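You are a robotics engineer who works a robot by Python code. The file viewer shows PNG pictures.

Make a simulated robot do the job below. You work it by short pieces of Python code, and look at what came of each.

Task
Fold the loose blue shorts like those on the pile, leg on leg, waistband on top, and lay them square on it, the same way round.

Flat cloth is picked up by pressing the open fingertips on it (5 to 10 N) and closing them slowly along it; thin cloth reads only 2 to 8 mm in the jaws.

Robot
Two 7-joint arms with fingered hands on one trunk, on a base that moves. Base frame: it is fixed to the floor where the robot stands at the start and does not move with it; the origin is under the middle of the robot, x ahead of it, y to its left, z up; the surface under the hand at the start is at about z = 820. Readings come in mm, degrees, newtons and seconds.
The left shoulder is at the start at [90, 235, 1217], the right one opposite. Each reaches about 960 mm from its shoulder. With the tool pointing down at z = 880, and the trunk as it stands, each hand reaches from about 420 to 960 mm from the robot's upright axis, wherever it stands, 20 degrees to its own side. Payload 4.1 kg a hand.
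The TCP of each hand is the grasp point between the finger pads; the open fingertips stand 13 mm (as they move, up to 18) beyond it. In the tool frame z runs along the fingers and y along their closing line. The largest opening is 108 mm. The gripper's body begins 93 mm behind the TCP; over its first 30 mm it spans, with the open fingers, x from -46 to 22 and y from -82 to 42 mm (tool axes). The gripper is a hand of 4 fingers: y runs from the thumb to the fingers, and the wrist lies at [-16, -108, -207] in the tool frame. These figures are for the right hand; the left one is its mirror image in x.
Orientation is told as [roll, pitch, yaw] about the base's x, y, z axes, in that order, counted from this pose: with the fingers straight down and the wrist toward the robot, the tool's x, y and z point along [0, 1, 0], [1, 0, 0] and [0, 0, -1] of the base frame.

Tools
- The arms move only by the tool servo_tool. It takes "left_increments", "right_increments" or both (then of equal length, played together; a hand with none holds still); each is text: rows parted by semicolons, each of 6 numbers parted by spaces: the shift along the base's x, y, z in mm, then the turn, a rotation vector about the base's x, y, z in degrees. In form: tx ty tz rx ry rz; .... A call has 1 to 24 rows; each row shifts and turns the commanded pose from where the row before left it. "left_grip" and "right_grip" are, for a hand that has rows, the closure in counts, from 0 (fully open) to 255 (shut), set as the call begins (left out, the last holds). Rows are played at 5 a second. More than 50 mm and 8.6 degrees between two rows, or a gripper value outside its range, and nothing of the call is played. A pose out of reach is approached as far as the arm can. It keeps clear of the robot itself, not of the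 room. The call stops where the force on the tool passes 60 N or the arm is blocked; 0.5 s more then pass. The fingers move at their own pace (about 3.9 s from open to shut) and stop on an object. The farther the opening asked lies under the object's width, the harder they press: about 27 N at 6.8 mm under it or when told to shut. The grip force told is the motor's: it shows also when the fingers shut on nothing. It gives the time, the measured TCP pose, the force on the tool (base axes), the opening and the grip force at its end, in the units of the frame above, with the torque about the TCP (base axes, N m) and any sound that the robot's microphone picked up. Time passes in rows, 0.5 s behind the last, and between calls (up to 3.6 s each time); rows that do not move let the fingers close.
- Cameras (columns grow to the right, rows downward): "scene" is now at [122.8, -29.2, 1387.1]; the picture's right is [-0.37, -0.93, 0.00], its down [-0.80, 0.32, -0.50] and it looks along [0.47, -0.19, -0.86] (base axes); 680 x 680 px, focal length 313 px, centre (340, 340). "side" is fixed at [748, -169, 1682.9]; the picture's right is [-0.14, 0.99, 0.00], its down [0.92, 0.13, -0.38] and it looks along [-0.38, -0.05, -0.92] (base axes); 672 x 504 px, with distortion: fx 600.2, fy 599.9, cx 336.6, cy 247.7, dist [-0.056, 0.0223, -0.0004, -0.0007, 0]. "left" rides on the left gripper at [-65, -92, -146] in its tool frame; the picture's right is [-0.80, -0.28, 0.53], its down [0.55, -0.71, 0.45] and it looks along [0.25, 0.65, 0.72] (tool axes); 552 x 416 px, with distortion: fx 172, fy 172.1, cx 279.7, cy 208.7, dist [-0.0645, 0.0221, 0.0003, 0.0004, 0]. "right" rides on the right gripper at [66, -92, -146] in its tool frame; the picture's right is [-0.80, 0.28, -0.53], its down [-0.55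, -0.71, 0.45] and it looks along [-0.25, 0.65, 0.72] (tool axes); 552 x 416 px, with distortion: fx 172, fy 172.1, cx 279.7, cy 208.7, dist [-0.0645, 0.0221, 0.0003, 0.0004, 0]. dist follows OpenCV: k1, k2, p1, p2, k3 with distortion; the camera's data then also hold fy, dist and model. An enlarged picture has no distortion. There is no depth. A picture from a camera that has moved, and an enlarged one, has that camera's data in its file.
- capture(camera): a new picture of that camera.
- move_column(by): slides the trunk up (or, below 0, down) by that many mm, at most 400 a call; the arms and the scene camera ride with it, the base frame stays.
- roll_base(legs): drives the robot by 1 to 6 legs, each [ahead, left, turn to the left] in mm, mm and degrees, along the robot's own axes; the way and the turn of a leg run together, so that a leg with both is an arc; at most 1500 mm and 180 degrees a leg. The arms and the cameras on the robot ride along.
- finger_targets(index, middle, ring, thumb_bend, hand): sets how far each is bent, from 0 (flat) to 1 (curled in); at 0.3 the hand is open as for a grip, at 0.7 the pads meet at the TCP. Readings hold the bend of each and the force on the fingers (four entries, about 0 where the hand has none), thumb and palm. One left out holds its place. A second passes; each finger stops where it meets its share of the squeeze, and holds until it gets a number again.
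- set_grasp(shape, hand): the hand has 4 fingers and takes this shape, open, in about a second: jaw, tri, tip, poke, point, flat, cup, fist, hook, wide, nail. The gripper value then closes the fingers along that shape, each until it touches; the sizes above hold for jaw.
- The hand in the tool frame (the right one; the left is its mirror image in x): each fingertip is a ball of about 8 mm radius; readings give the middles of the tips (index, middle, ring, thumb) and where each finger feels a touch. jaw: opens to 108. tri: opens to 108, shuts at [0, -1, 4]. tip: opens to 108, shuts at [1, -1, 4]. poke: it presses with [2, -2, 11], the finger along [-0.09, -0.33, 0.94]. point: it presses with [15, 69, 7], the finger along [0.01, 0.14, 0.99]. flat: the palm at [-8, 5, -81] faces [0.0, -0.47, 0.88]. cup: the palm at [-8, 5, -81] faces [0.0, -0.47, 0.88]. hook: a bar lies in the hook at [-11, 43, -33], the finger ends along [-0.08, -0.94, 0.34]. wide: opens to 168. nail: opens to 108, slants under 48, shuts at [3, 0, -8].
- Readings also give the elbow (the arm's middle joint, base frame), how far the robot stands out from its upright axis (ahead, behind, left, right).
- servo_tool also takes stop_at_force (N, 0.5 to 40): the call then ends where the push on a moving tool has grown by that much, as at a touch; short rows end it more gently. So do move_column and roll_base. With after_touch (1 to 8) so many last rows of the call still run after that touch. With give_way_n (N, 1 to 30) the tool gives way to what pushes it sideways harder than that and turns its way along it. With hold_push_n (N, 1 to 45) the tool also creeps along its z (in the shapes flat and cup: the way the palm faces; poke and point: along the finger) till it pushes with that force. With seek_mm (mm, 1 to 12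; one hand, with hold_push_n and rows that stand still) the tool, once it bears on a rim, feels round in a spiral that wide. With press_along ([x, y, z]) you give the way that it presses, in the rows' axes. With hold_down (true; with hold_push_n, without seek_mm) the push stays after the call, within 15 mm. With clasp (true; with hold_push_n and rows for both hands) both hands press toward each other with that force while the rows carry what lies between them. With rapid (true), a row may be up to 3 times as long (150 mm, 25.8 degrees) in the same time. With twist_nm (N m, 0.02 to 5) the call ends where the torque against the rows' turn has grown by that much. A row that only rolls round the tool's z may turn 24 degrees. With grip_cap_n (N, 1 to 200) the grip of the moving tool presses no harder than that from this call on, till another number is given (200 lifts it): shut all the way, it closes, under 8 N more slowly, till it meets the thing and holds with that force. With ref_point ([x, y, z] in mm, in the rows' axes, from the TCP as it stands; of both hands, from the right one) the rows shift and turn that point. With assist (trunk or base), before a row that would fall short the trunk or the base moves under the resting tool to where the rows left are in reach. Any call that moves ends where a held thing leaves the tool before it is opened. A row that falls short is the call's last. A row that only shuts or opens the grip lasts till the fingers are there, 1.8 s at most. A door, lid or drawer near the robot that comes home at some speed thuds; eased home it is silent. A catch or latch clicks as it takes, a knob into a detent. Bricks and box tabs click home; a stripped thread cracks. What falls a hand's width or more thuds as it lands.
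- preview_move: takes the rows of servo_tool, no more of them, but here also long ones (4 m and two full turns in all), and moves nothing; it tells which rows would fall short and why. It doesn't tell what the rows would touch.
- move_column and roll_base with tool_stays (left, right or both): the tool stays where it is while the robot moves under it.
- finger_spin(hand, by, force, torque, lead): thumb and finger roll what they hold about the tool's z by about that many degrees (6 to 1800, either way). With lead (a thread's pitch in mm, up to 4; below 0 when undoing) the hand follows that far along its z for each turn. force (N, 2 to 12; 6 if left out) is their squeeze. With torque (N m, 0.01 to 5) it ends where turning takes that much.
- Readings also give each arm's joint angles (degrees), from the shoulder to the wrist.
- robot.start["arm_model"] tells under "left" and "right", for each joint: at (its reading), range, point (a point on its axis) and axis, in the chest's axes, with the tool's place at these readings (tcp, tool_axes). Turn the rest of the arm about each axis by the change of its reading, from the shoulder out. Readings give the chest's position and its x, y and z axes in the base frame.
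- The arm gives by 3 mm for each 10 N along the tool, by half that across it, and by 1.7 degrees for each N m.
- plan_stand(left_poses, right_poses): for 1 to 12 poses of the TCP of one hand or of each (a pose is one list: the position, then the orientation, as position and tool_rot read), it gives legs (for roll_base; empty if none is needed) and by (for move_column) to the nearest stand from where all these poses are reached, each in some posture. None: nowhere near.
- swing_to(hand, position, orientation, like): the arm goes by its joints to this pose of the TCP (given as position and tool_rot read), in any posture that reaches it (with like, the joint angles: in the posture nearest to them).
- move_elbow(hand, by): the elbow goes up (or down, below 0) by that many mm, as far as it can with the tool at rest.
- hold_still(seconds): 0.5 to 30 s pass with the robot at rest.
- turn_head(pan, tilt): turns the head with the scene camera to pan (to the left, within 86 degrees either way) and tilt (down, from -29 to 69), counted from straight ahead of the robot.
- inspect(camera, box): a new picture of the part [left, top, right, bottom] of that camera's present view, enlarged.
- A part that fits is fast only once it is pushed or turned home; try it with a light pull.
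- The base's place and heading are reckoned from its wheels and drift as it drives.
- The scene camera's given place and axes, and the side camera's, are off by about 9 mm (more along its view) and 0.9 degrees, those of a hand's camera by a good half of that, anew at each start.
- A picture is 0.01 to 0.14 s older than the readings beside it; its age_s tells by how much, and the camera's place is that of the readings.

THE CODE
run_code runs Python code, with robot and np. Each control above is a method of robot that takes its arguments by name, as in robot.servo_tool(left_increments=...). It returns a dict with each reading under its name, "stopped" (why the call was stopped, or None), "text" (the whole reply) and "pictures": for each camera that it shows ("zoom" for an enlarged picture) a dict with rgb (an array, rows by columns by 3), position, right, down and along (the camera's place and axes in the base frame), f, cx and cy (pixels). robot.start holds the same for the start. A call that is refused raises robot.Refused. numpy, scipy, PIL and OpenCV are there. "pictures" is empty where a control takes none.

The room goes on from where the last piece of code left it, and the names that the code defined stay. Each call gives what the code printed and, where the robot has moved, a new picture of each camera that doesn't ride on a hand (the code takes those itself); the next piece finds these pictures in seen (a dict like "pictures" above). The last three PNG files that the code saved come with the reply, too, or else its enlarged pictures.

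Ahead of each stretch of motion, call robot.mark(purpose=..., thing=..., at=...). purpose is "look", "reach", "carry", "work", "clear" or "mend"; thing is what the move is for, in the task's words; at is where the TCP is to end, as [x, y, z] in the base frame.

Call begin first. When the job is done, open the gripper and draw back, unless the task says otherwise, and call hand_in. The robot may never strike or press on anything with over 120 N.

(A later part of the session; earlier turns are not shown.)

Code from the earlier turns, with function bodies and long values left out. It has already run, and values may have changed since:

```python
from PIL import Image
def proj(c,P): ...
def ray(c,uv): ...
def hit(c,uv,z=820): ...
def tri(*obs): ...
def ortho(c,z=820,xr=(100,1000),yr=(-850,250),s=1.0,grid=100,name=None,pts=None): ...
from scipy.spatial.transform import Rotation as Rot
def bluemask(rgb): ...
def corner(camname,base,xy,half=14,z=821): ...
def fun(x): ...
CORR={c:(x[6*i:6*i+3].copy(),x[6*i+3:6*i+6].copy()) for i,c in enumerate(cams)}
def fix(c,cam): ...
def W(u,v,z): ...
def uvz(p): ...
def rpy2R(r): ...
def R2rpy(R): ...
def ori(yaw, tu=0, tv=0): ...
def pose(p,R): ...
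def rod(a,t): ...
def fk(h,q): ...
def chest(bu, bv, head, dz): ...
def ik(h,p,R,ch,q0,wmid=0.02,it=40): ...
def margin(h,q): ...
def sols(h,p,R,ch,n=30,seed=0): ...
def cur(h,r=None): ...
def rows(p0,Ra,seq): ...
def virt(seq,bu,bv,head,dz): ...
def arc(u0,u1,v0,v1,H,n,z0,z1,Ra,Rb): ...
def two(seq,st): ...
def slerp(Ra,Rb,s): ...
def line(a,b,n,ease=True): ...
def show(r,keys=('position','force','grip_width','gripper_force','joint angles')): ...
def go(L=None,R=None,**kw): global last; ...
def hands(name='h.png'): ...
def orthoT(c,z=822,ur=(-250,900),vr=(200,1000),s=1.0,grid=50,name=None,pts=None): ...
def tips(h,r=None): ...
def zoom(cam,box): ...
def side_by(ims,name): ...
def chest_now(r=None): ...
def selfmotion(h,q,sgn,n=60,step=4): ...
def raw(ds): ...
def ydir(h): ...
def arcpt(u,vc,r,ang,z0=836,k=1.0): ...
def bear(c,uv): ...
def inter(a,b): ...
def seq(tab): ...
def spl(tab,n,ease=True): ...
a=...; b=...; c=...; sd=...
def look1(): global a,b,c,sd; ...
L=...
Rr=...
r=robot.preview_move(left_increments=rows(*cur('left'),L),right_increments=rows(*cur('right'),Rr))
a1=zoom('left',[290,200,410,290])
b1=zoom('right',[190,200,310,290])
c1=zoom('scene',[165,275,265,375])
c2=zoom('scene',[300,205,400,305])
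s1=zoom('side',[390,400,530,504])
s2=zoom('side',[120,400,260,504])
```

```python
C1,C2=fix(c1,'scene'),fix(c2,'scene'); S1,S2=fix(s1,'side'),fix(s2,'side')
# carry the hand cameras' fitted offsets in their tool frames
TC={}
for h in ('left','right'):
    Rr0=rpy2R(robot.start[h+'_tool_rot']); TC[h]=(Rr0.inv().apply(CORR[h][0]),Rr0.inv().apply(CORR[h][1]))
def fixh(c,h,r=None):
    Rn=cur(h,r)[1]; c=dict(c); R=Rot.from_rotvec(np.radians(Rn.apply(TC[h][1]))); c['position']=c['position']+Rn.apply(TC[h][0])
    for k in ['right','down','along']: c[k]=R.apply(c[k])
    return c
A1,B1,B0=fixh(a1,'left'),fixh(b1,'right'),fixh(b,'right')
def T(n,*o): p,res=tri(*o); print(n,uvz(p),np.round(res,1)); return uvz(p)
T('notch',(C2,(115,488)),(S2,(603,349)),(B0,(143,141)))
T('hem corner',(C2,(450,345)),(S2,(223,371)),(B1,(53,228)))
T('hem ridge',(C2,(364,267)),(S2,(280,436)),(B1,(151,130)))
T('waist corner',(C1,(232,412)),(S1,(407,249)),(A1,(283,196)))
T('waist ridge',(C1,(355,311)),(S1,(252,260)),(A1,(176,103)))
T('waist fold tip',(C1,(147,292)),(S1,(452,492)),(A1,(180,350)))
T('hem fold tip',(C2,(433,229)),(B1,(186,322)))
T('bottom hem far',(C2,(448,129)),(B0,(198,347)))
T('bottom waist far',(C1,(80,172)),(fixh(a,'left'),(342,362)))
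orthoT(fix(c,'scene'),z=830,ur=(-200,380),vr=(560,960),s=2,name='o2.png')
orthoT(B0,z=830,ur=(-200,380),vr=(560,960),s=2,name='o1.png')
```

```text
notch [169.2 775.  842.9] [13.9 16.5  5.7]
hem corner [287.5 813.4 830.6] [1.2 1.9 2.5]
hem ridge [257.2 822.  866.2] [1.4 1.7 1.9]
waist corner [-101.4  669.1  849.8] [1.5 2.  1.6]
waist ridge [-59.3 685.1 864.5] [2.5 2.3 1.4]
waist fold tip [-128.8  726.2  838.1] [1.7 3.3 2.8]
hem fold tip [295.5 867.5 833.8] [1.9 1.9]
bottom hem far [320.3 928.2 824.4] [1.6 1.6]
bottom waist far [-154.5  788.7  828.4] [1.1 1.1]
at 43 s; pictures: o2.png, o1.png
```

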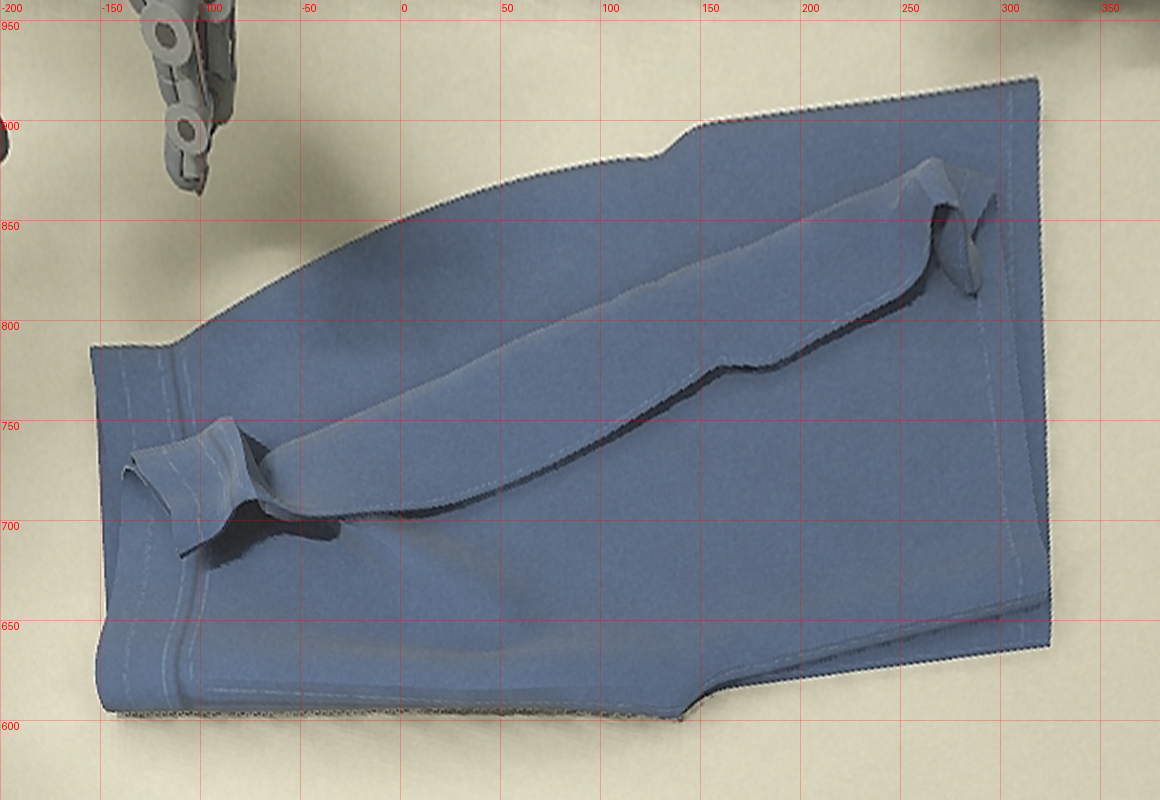

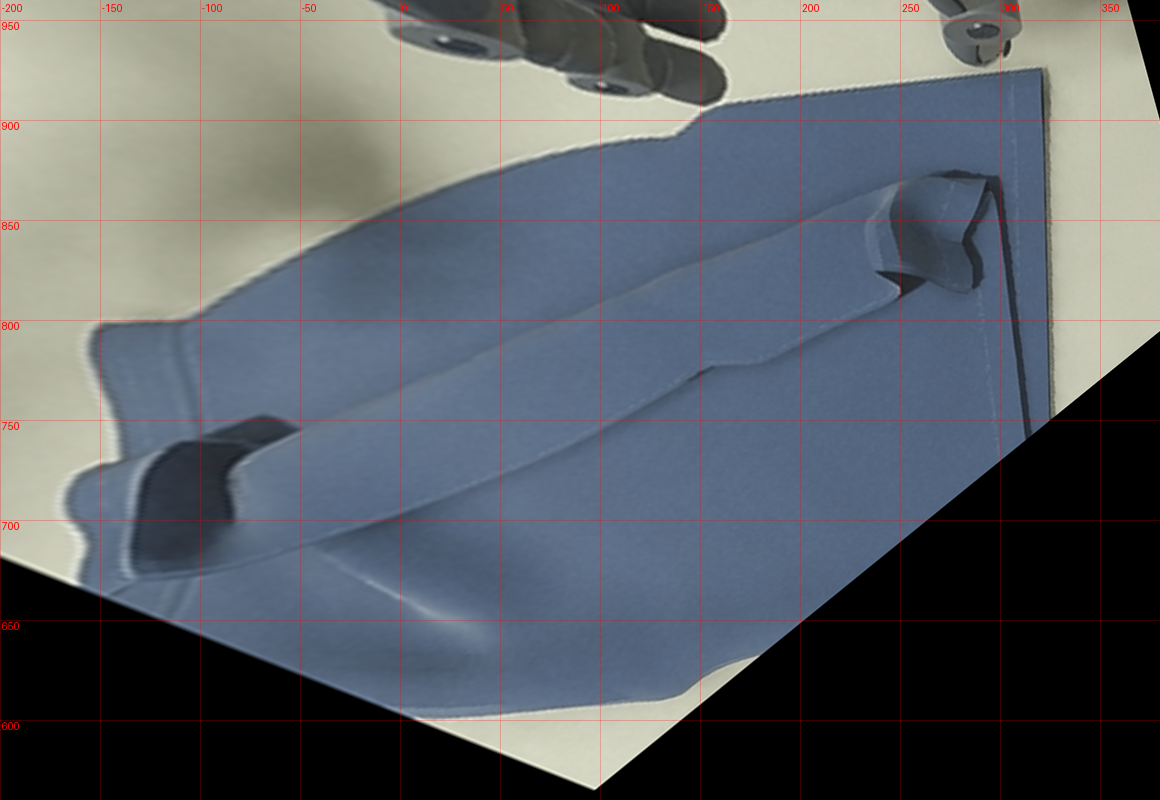

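```python
robot.mark(purpose='mend',thing='turned-over side seam of the shorts: sweep it flat',at=[float(a) for a in W(292,942,847)])
L=spl([(-101,754,960,-90,-10),(-85,665,920,-90,-3),(-75,634,880,-90,0),(-76,640,853,-90,0)],8)
Rr=spl([(286,875,960,90,0),(272,800,920,90,0),(264,772,880,90,0),(264,778,850,90,0)],8)
L2=spl([(-76,640,853,-90,0),(-80,660,847,-90,0),(-100,730,846,-90,0),(-124,812,845,-90,0)],16)
R2=spl([(264,778,850,90,0),(266,797,844,90,0),(276,865,844,90,3),(292,942,845,90,14)],16)
r=robot.preview_move(left_increments=rows(*cur('left'),L+L2),right_increments=rows(*cur('right'),Rr+R2)); print(r['text'])
if 'every row' in r['text']:
    go(L,Rr,left_grip=198,right_grip=218)
    a=zoom('left',[180,140,420,321]); b=zoom('right',[140,140,380,321])
    side_by([Image.fromarray(a['rgb']),Image.fromarray(b['rgb'])],'z1.png')
    c=zoom('scene',[130,130,450,450]); Image.fromarray(c['rgb']).save('z2.png')
```

```text
every row is in reach
left fingertips at the last pose, as now bent (base frame): [[808.0, -27.0, 841.0], [825.0, -30.0, 841.0], [844.0, -33.0, 845.0], [831.0, 48.0, 841.0]]
right fingertips at the last pose, as now bent (base frame): [[892.0, -381.0, 839.0], [909.0, -382.0, 843.0], [926.0, -385.0, 851.0], [892.0, -459.0, 843.0]]
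stopped None clock 46.0
left uvz [-76.5 641.1 852.8] rot [-0.1, -0.2, -97.9] F [1.2, -1.8, 2.3] w 23.7 gf 0.0 q [49.9, 54.1, -61.0, 122.0, 85.9, -57.4, -29.0] ff [0.0, 0.0, 0.1, 0.0, 0.0, 0.0]
right uvz [263.2 779.  849.5] rot [0.2, -0.2, 81.8] F [1.2, 0.8, 1.8] w 16.1 gf 0.0 q [39.4, 58.3, -43.9, 81.7, -76.7, 66.0, 113.2] ff [0.0, 0.0, 0.0, 0.0, 0.0, 0.0]
at 46 s; pictures: scene, side, z1.png, z2.png
```

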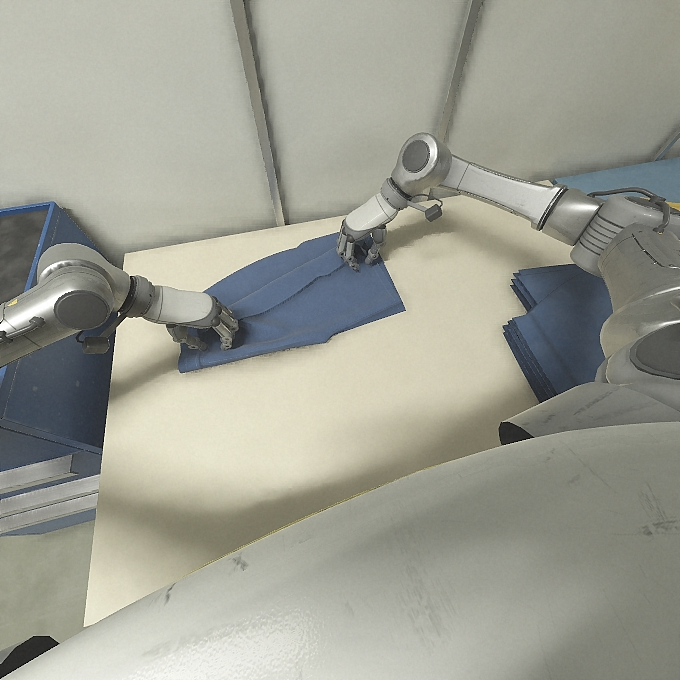

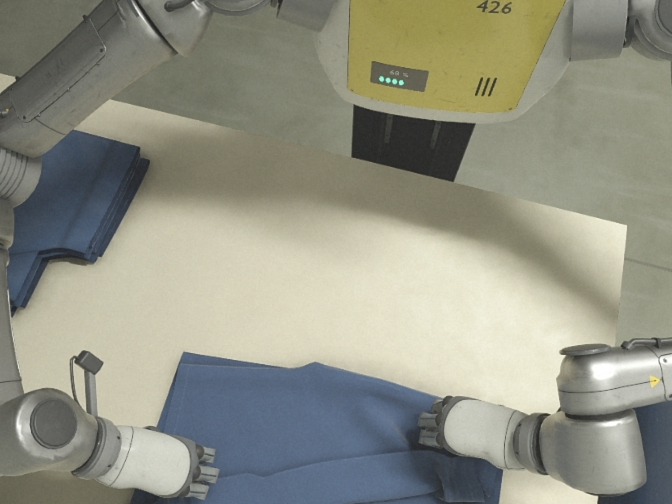

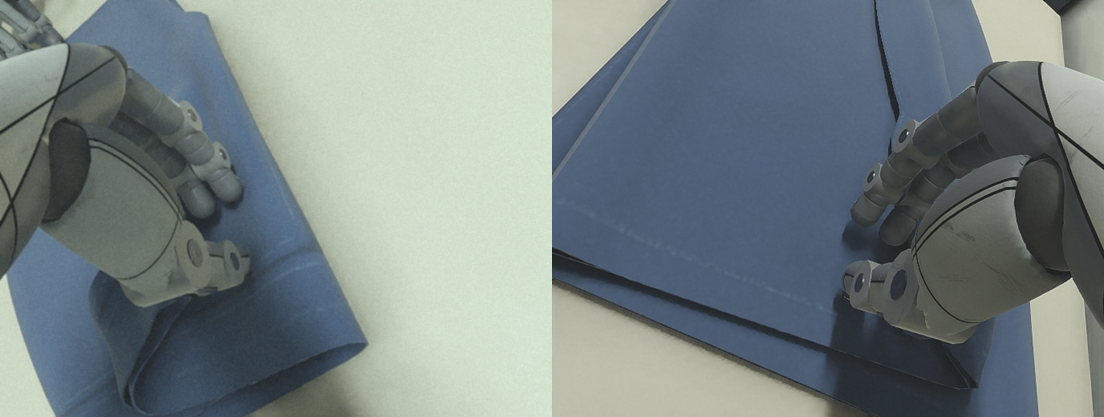

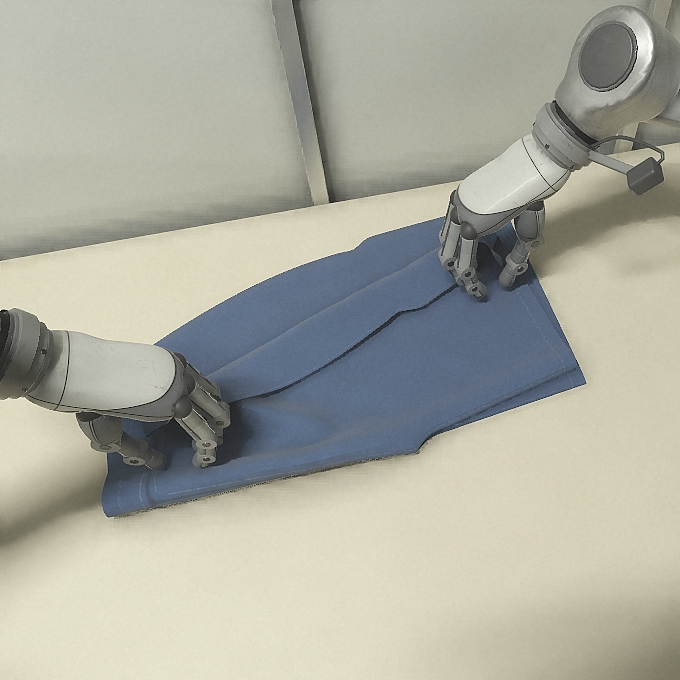

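```python
go(L2[:10],R2[:10])
def look2():
    global a,b,c,sd
    a=zoom('left',[120,110,420,336]); b=zoom('right',[140,110,440,336])
    side_by([Image.fromarray(a['rgb']),Image.fromarray(b['rgb'])],'z1.png')
    c=zoom('scene',[150,160,430,440]); Image.fromarray(c['rgb']).save('z2.png')
    sd=fix(zoom('side',[120,200,530,504]),'side')
    orthoT(sd,z=827,ur=(-200,380),vr=(560,860),s=2,name='o1.png')
look2()
```

```text
stopped None clock 48.7
left uvz [-105.5  751.4  845.7] rot [-0.1, -0.2, -97.9] F [0.4, -1.4, 1.5] w 23.7 gf 0.0 q [55.8, 46.4, -58.3, 97.4, 97.0, -63.4, -46.6] ff [0.1, 0.1, 0.0, 0.0, 0.1, 0.1]
right uvz [280.  885.5 844.1] rot [-5.1, 0.2, 82.2] F [2.9, 1.6, 1.3] w 16.1 gf 0.1 q [48.0, 50.3, -44.8, 57.9, -75.6, 69.0, 97.3] ff [0.1, 0.0, 0.1, 0.0, 0.1, 0.0]
at 49 s; pictures: scene, side, z1.png, z2.png, o1.png
```

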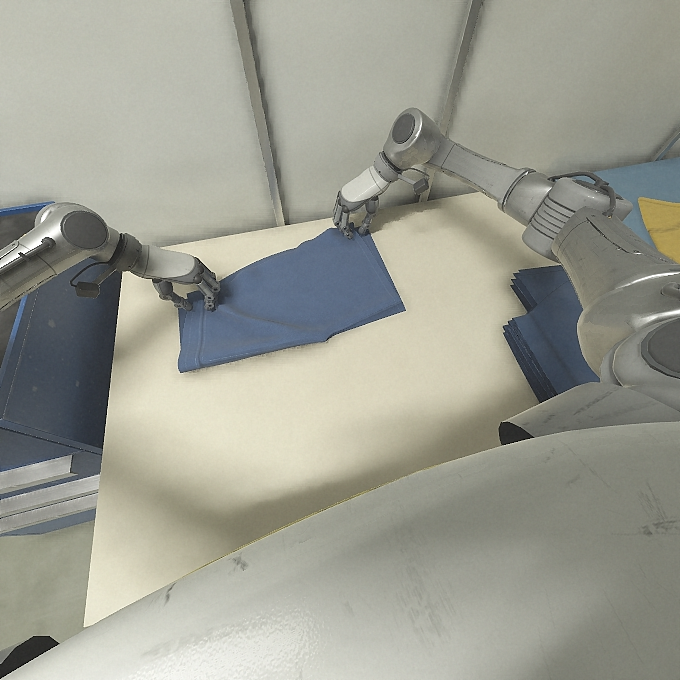

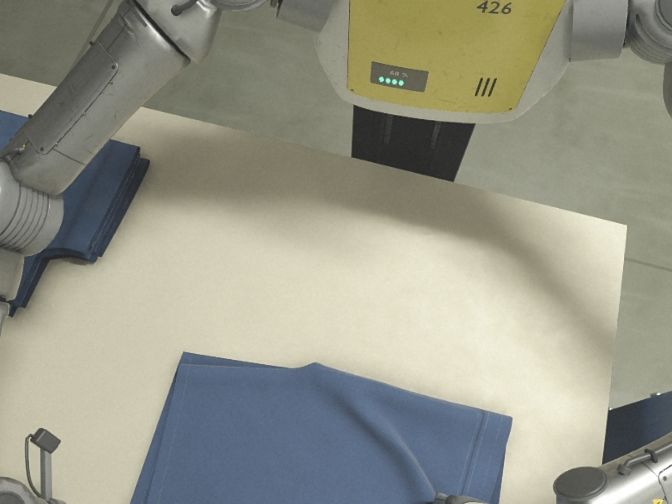

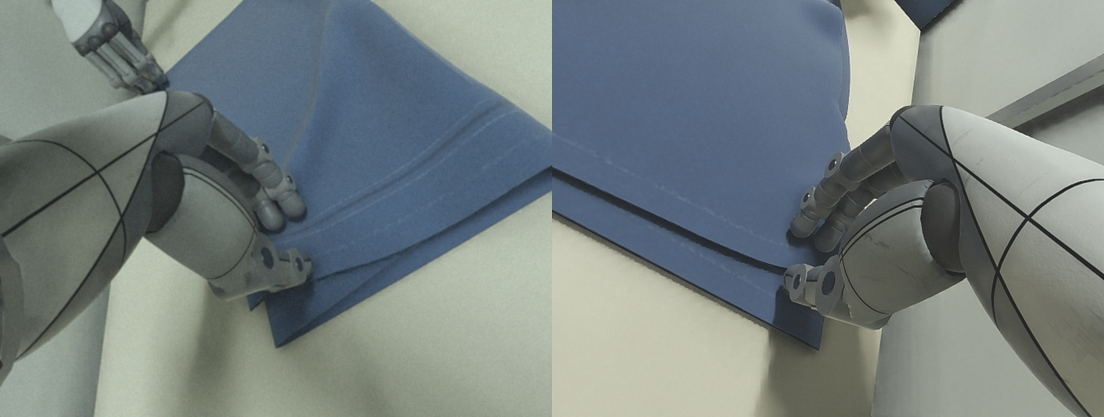

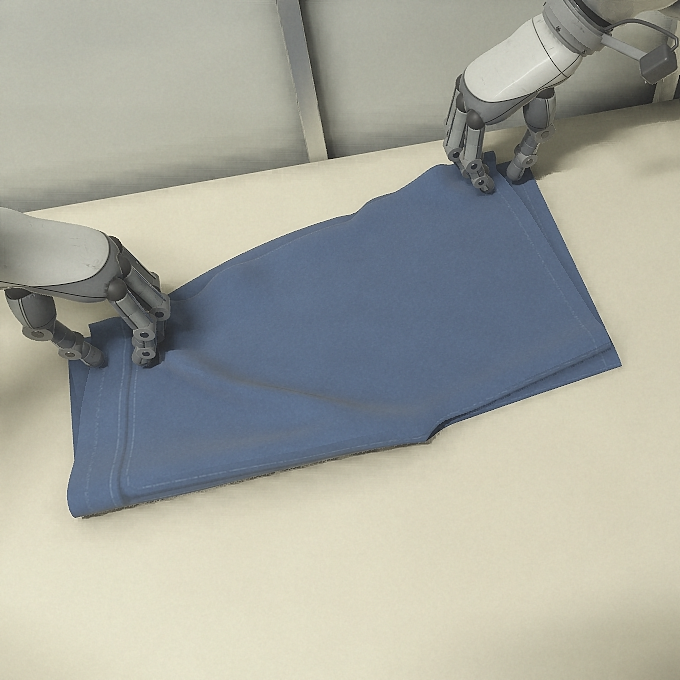

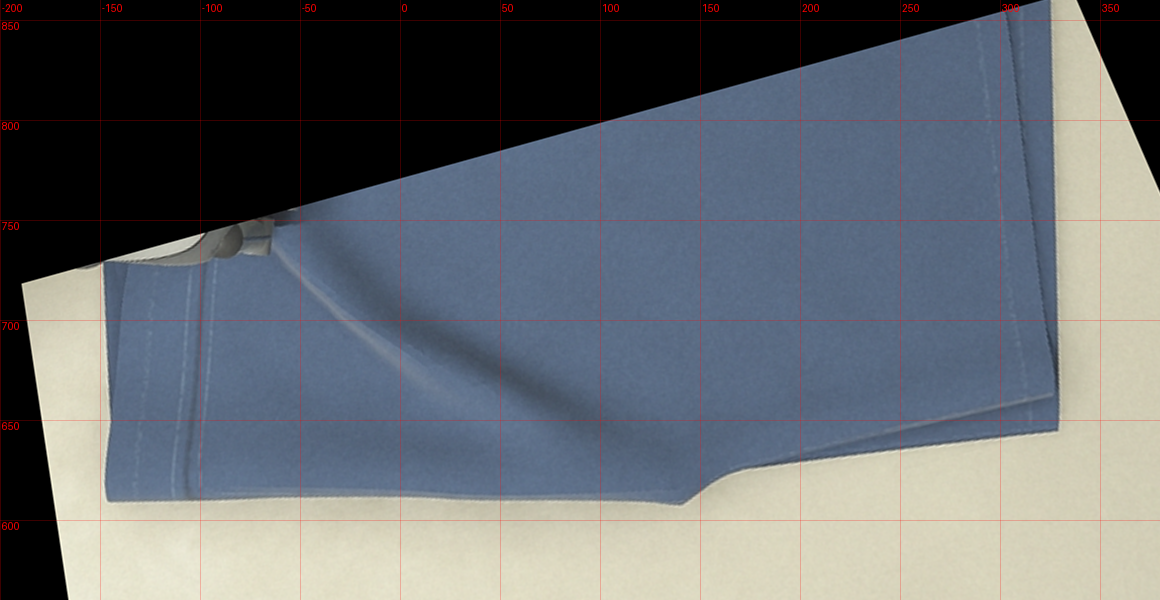

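```python
L3=L2[10:]+spl([(-124,812,845,-90,0),(-126,818,870,-90,0),(-110,800,925,-90,0)],5)
R3=R2[10:]+spl([(292,942,845,90,14),(293,944,870,90,14),(280,920,925,90,10)],5)
go(L3,R3); look2()
orthoT(fix(c,'scene'),z=828,ur=(-200,380),vr=(560,980),s=2,name='o1.png')
```

```text
stopped None clock 51.3
left uvz [-110.6  801.2  924.8] rot [0.2, 0.2, -97.9] F [-1.2, -1.5, 1.2] w 23.7 gf 0.1 q [64.3, 44.9, -55.0, 89.4, 102.8, -70.7, -48.1] ff [0.0, 0.1, 0.2, 0.0, 0.0, 0.1]
right uvz [280.2 920.1 925.2] rot [-10.1, 0.0, 81.7] F [2.8, 2.6, 0.6] w 16.1 gf 0.0 q [53.8, 52.2, -42.0, 58.2, -76.8, 71.6, 99.3] ff [0.0, 0.1, 0.0, 0.0, 0.0, 0.0]
at 51 s; pictures: scene, side, z1.png, z2.png, o1.png
```

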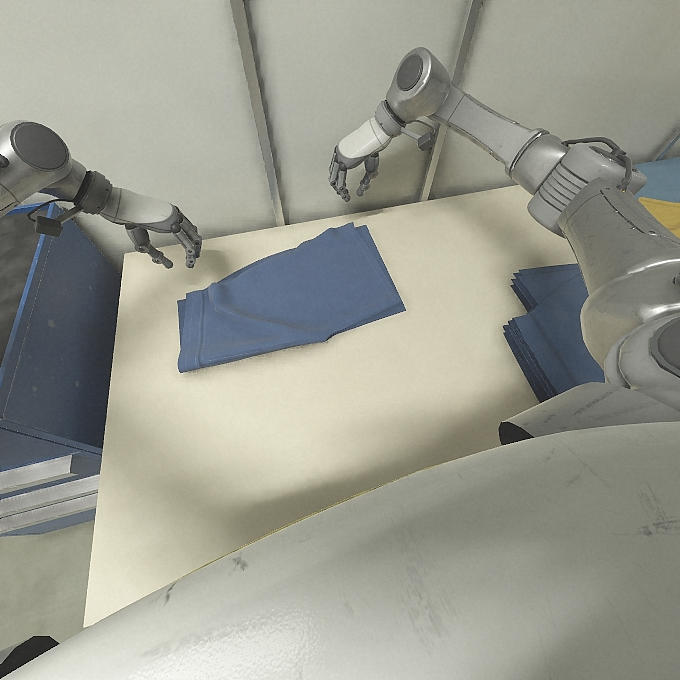

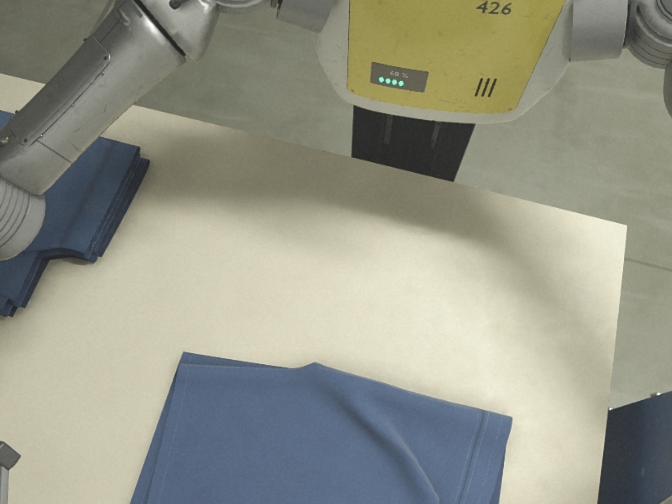

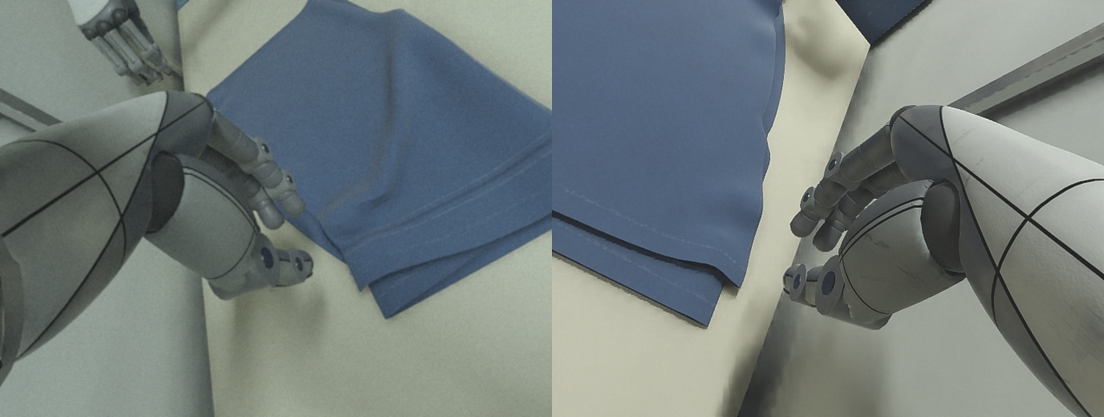

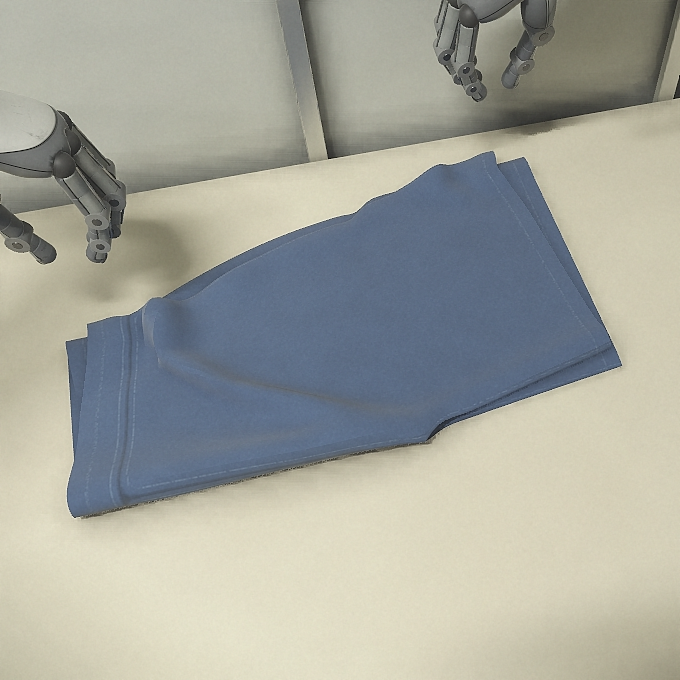

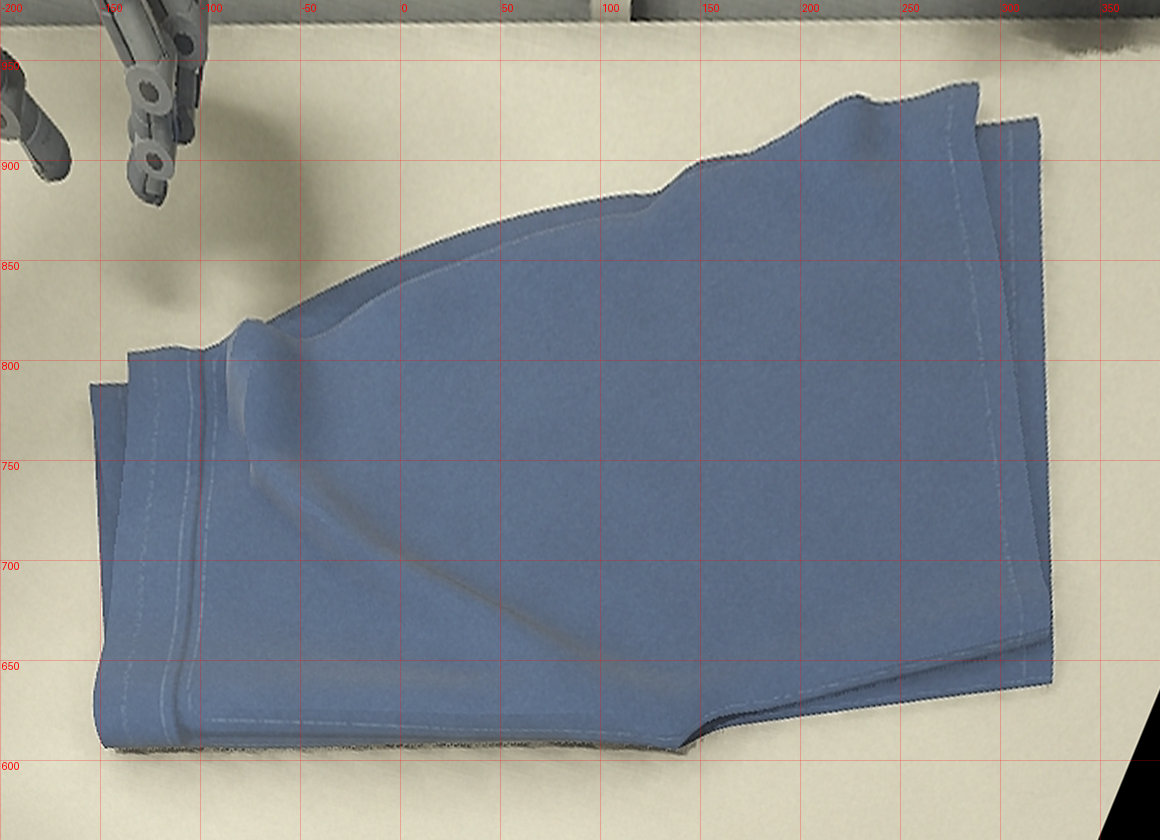

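```python
c2=zoom('scene',[270,205,380,315]); b1=zoom('right',[205,100,325,190]); 
Image.fromarray(c2['rgb']).save('z1.png')
side_by([orthoT(fix(c2,'scene'),z=826,ur=(60,340),vr=(820,970),s=3,grid=20)],'o1.png')
b1=zoom('right',[220,80,340,170])
side_by([Image.fromarray(b1['rgb']),orthoT(fixh(b1,'right'),z=826,ur=(60,260),vr=(820,970),s=3,grid=20)],'o2.png')
```

```text
at 51 s; pictures: z1.png, o1.png, o2.png
```

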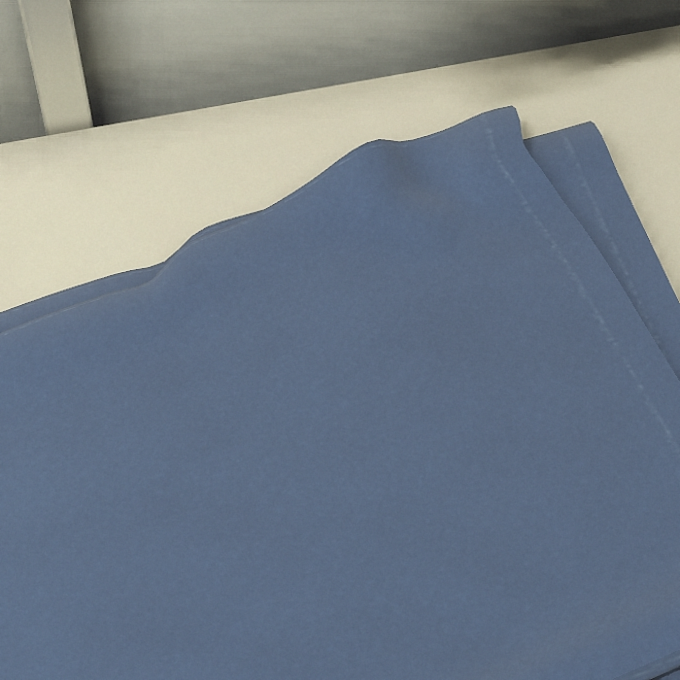

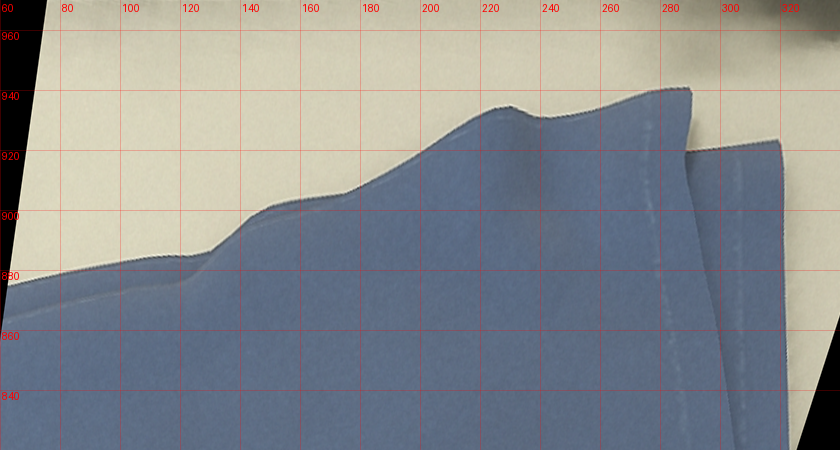

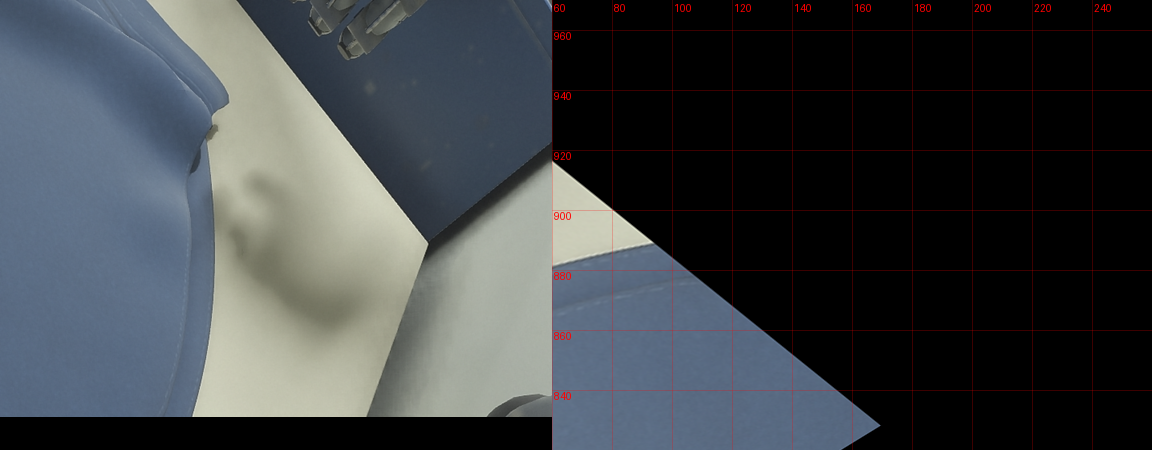

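```python
robot.mark(purpose='work',thing='smooth the top leg of the shorts out to its corners',at=[float(a) for a in W(324,888,838)])
L=spl([(-110,801,925,-90,0),(-140,778,885,-90,0),(-148,772,841,-90,0)],7)
Rr=spl([(280,920,925,90,10),(294,902,885,90,3),(298,897,841,90,0)],7)
go(L,Rr,left_grip=118,right_grip=118)
last=robot.servo_tool(left_increments=raw([[0,0,0]]*5),right_increments=raw([[0,0,0]]*5),hold_push_n=6); show(last)
look2()
```

```text
stopped None clock 53.8
left uvz [-148.2  771.6  841. ] rot [0.1, 0.0, -98.2] F [-0.4, -0.9, 2.5] w 56.7 gf 0.0 q [55.8, 47.2, -56.6, 90.6, 100.7, -66.3, -54.7] ff [0.1, 0.0, 0.0, 0.0, 0.0, 0.0]
right uvz [297.3 897.  841.1] rot [-0.1, -0.3, 82.3] F [1.4, 1.3, 1.2] w 55.6 gf 0.0 q [51.1, 47.2, -44.7, 46.6, -73.9, 76.1, 92.9] ff [0.0, 0.1, 0.1, 0.0, 0.0, 0.1]
stopped None clock 55.3
left uvz [-148.1  771.8  838.5] rot [0.1, -0.1, -98.2] F [-1.7, 0.2, 5.6] w 56.7 gf 0.1 q [55.6, 46.9, -56.5, 90.2, 100.7, -66.2, -55.1] ff [0.1, 0.0, 0.2, 0.1, 0.0, 0.0]
right uvz [297.4 896.6 836.5] rot [0.0, -0.1, 82.3] F [2.7, 2.1, 3.4] w 57.2 gf 0.1 q [51.1, 46.8, -45.0, 46.0, -74.0, 76.0, 92.5] ff [0.0, 0.0, 0.0, 0.0, 0.0, 0.0]
at 55 s; pictures: scene, side, z1.png, z2.png, o1.png
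```

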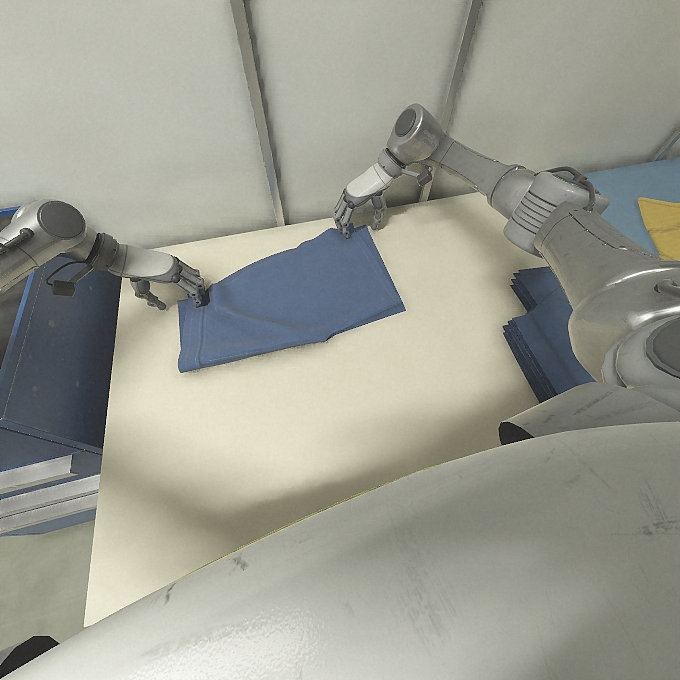

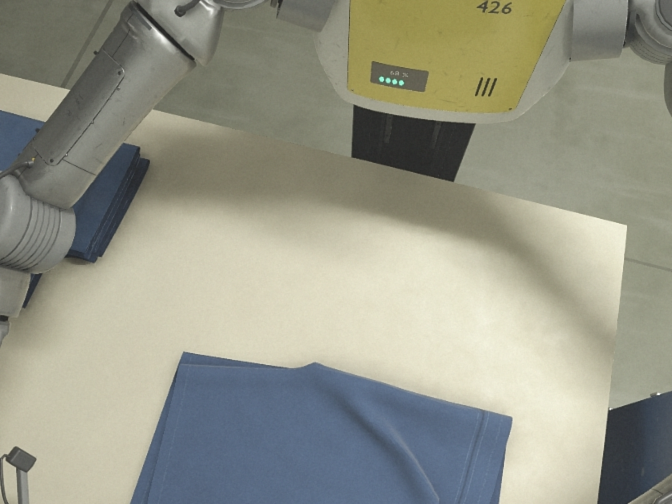

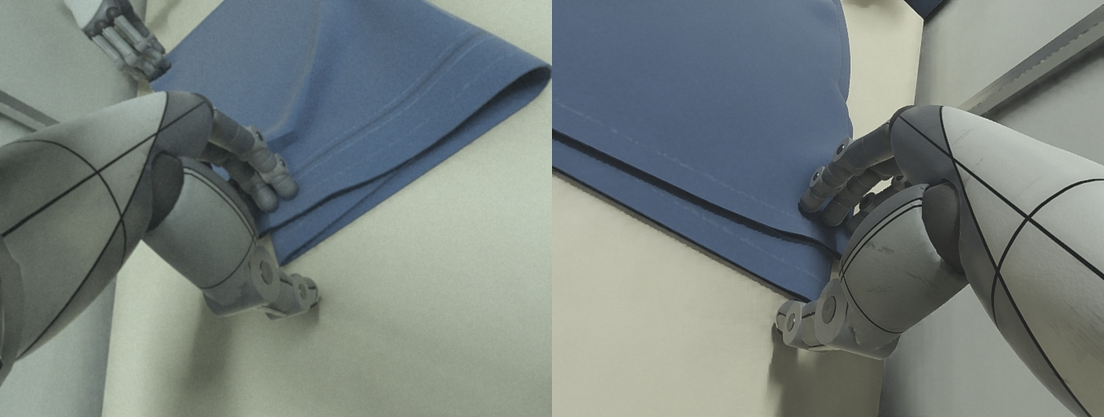

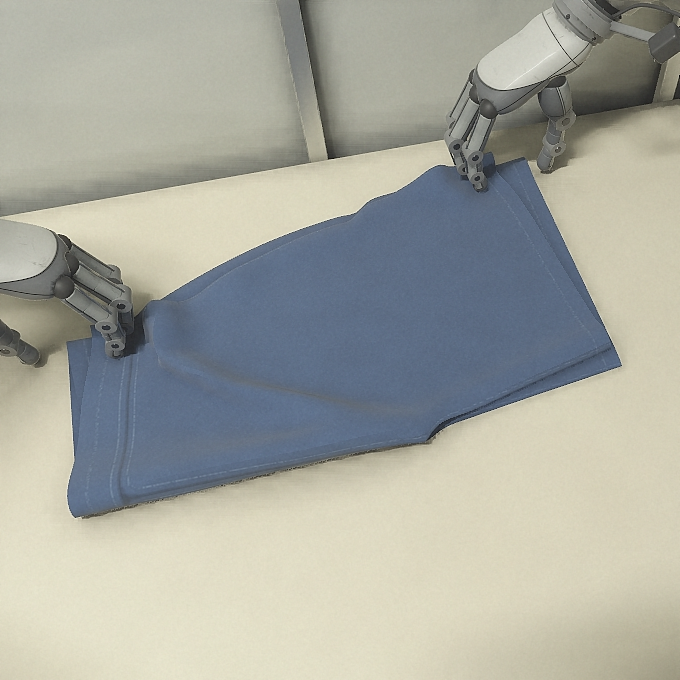

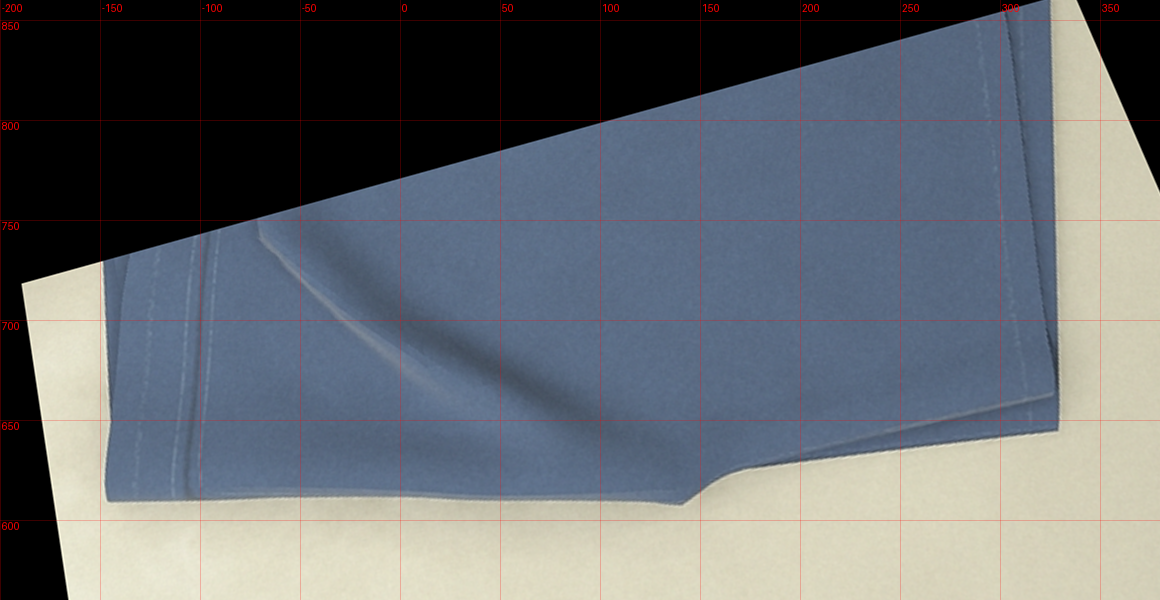

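```python
last=robot.servo_tool(left_increments=raw([W(-19,-6,0)/8]*8),right_increments=raw([W(27,-8,0)/8]*8),hold_push_n=5); show(last)
look2()
orthoT(fix(c,'scene'),z=828,ur=(-200,380),vr=(560,980),s=2,name='o1.png')
```

```text
stopped None clock 57.4
left uvz [-167.2  765.7  838.6] rot [0.1, -0.3, -98.2] F [-1.2, -4.7, 4.5] w 58.0 gf 0.1 q [54.5, 48.8, -55.6, 90.7, 101.8, -66.9, -56.8] ff [0.1, 0.0, 0.0, 0.1, 0.0, 0.0]
right uvz [322.8 888.9 836. ] rot [0.0, -0.4, 82.3] F [3.5, 5.1, 5.9] w 58.5 gf 0.0 q [49.3, 49.1, -44.2, 46.8, -72.8, 76.7, 90.7] ff [0.0, 0.0, 0.0, 0.1, 0.0, 0.0]
at 57 s; pictures: scene, side, z1.png, z2.png, o1.png
```

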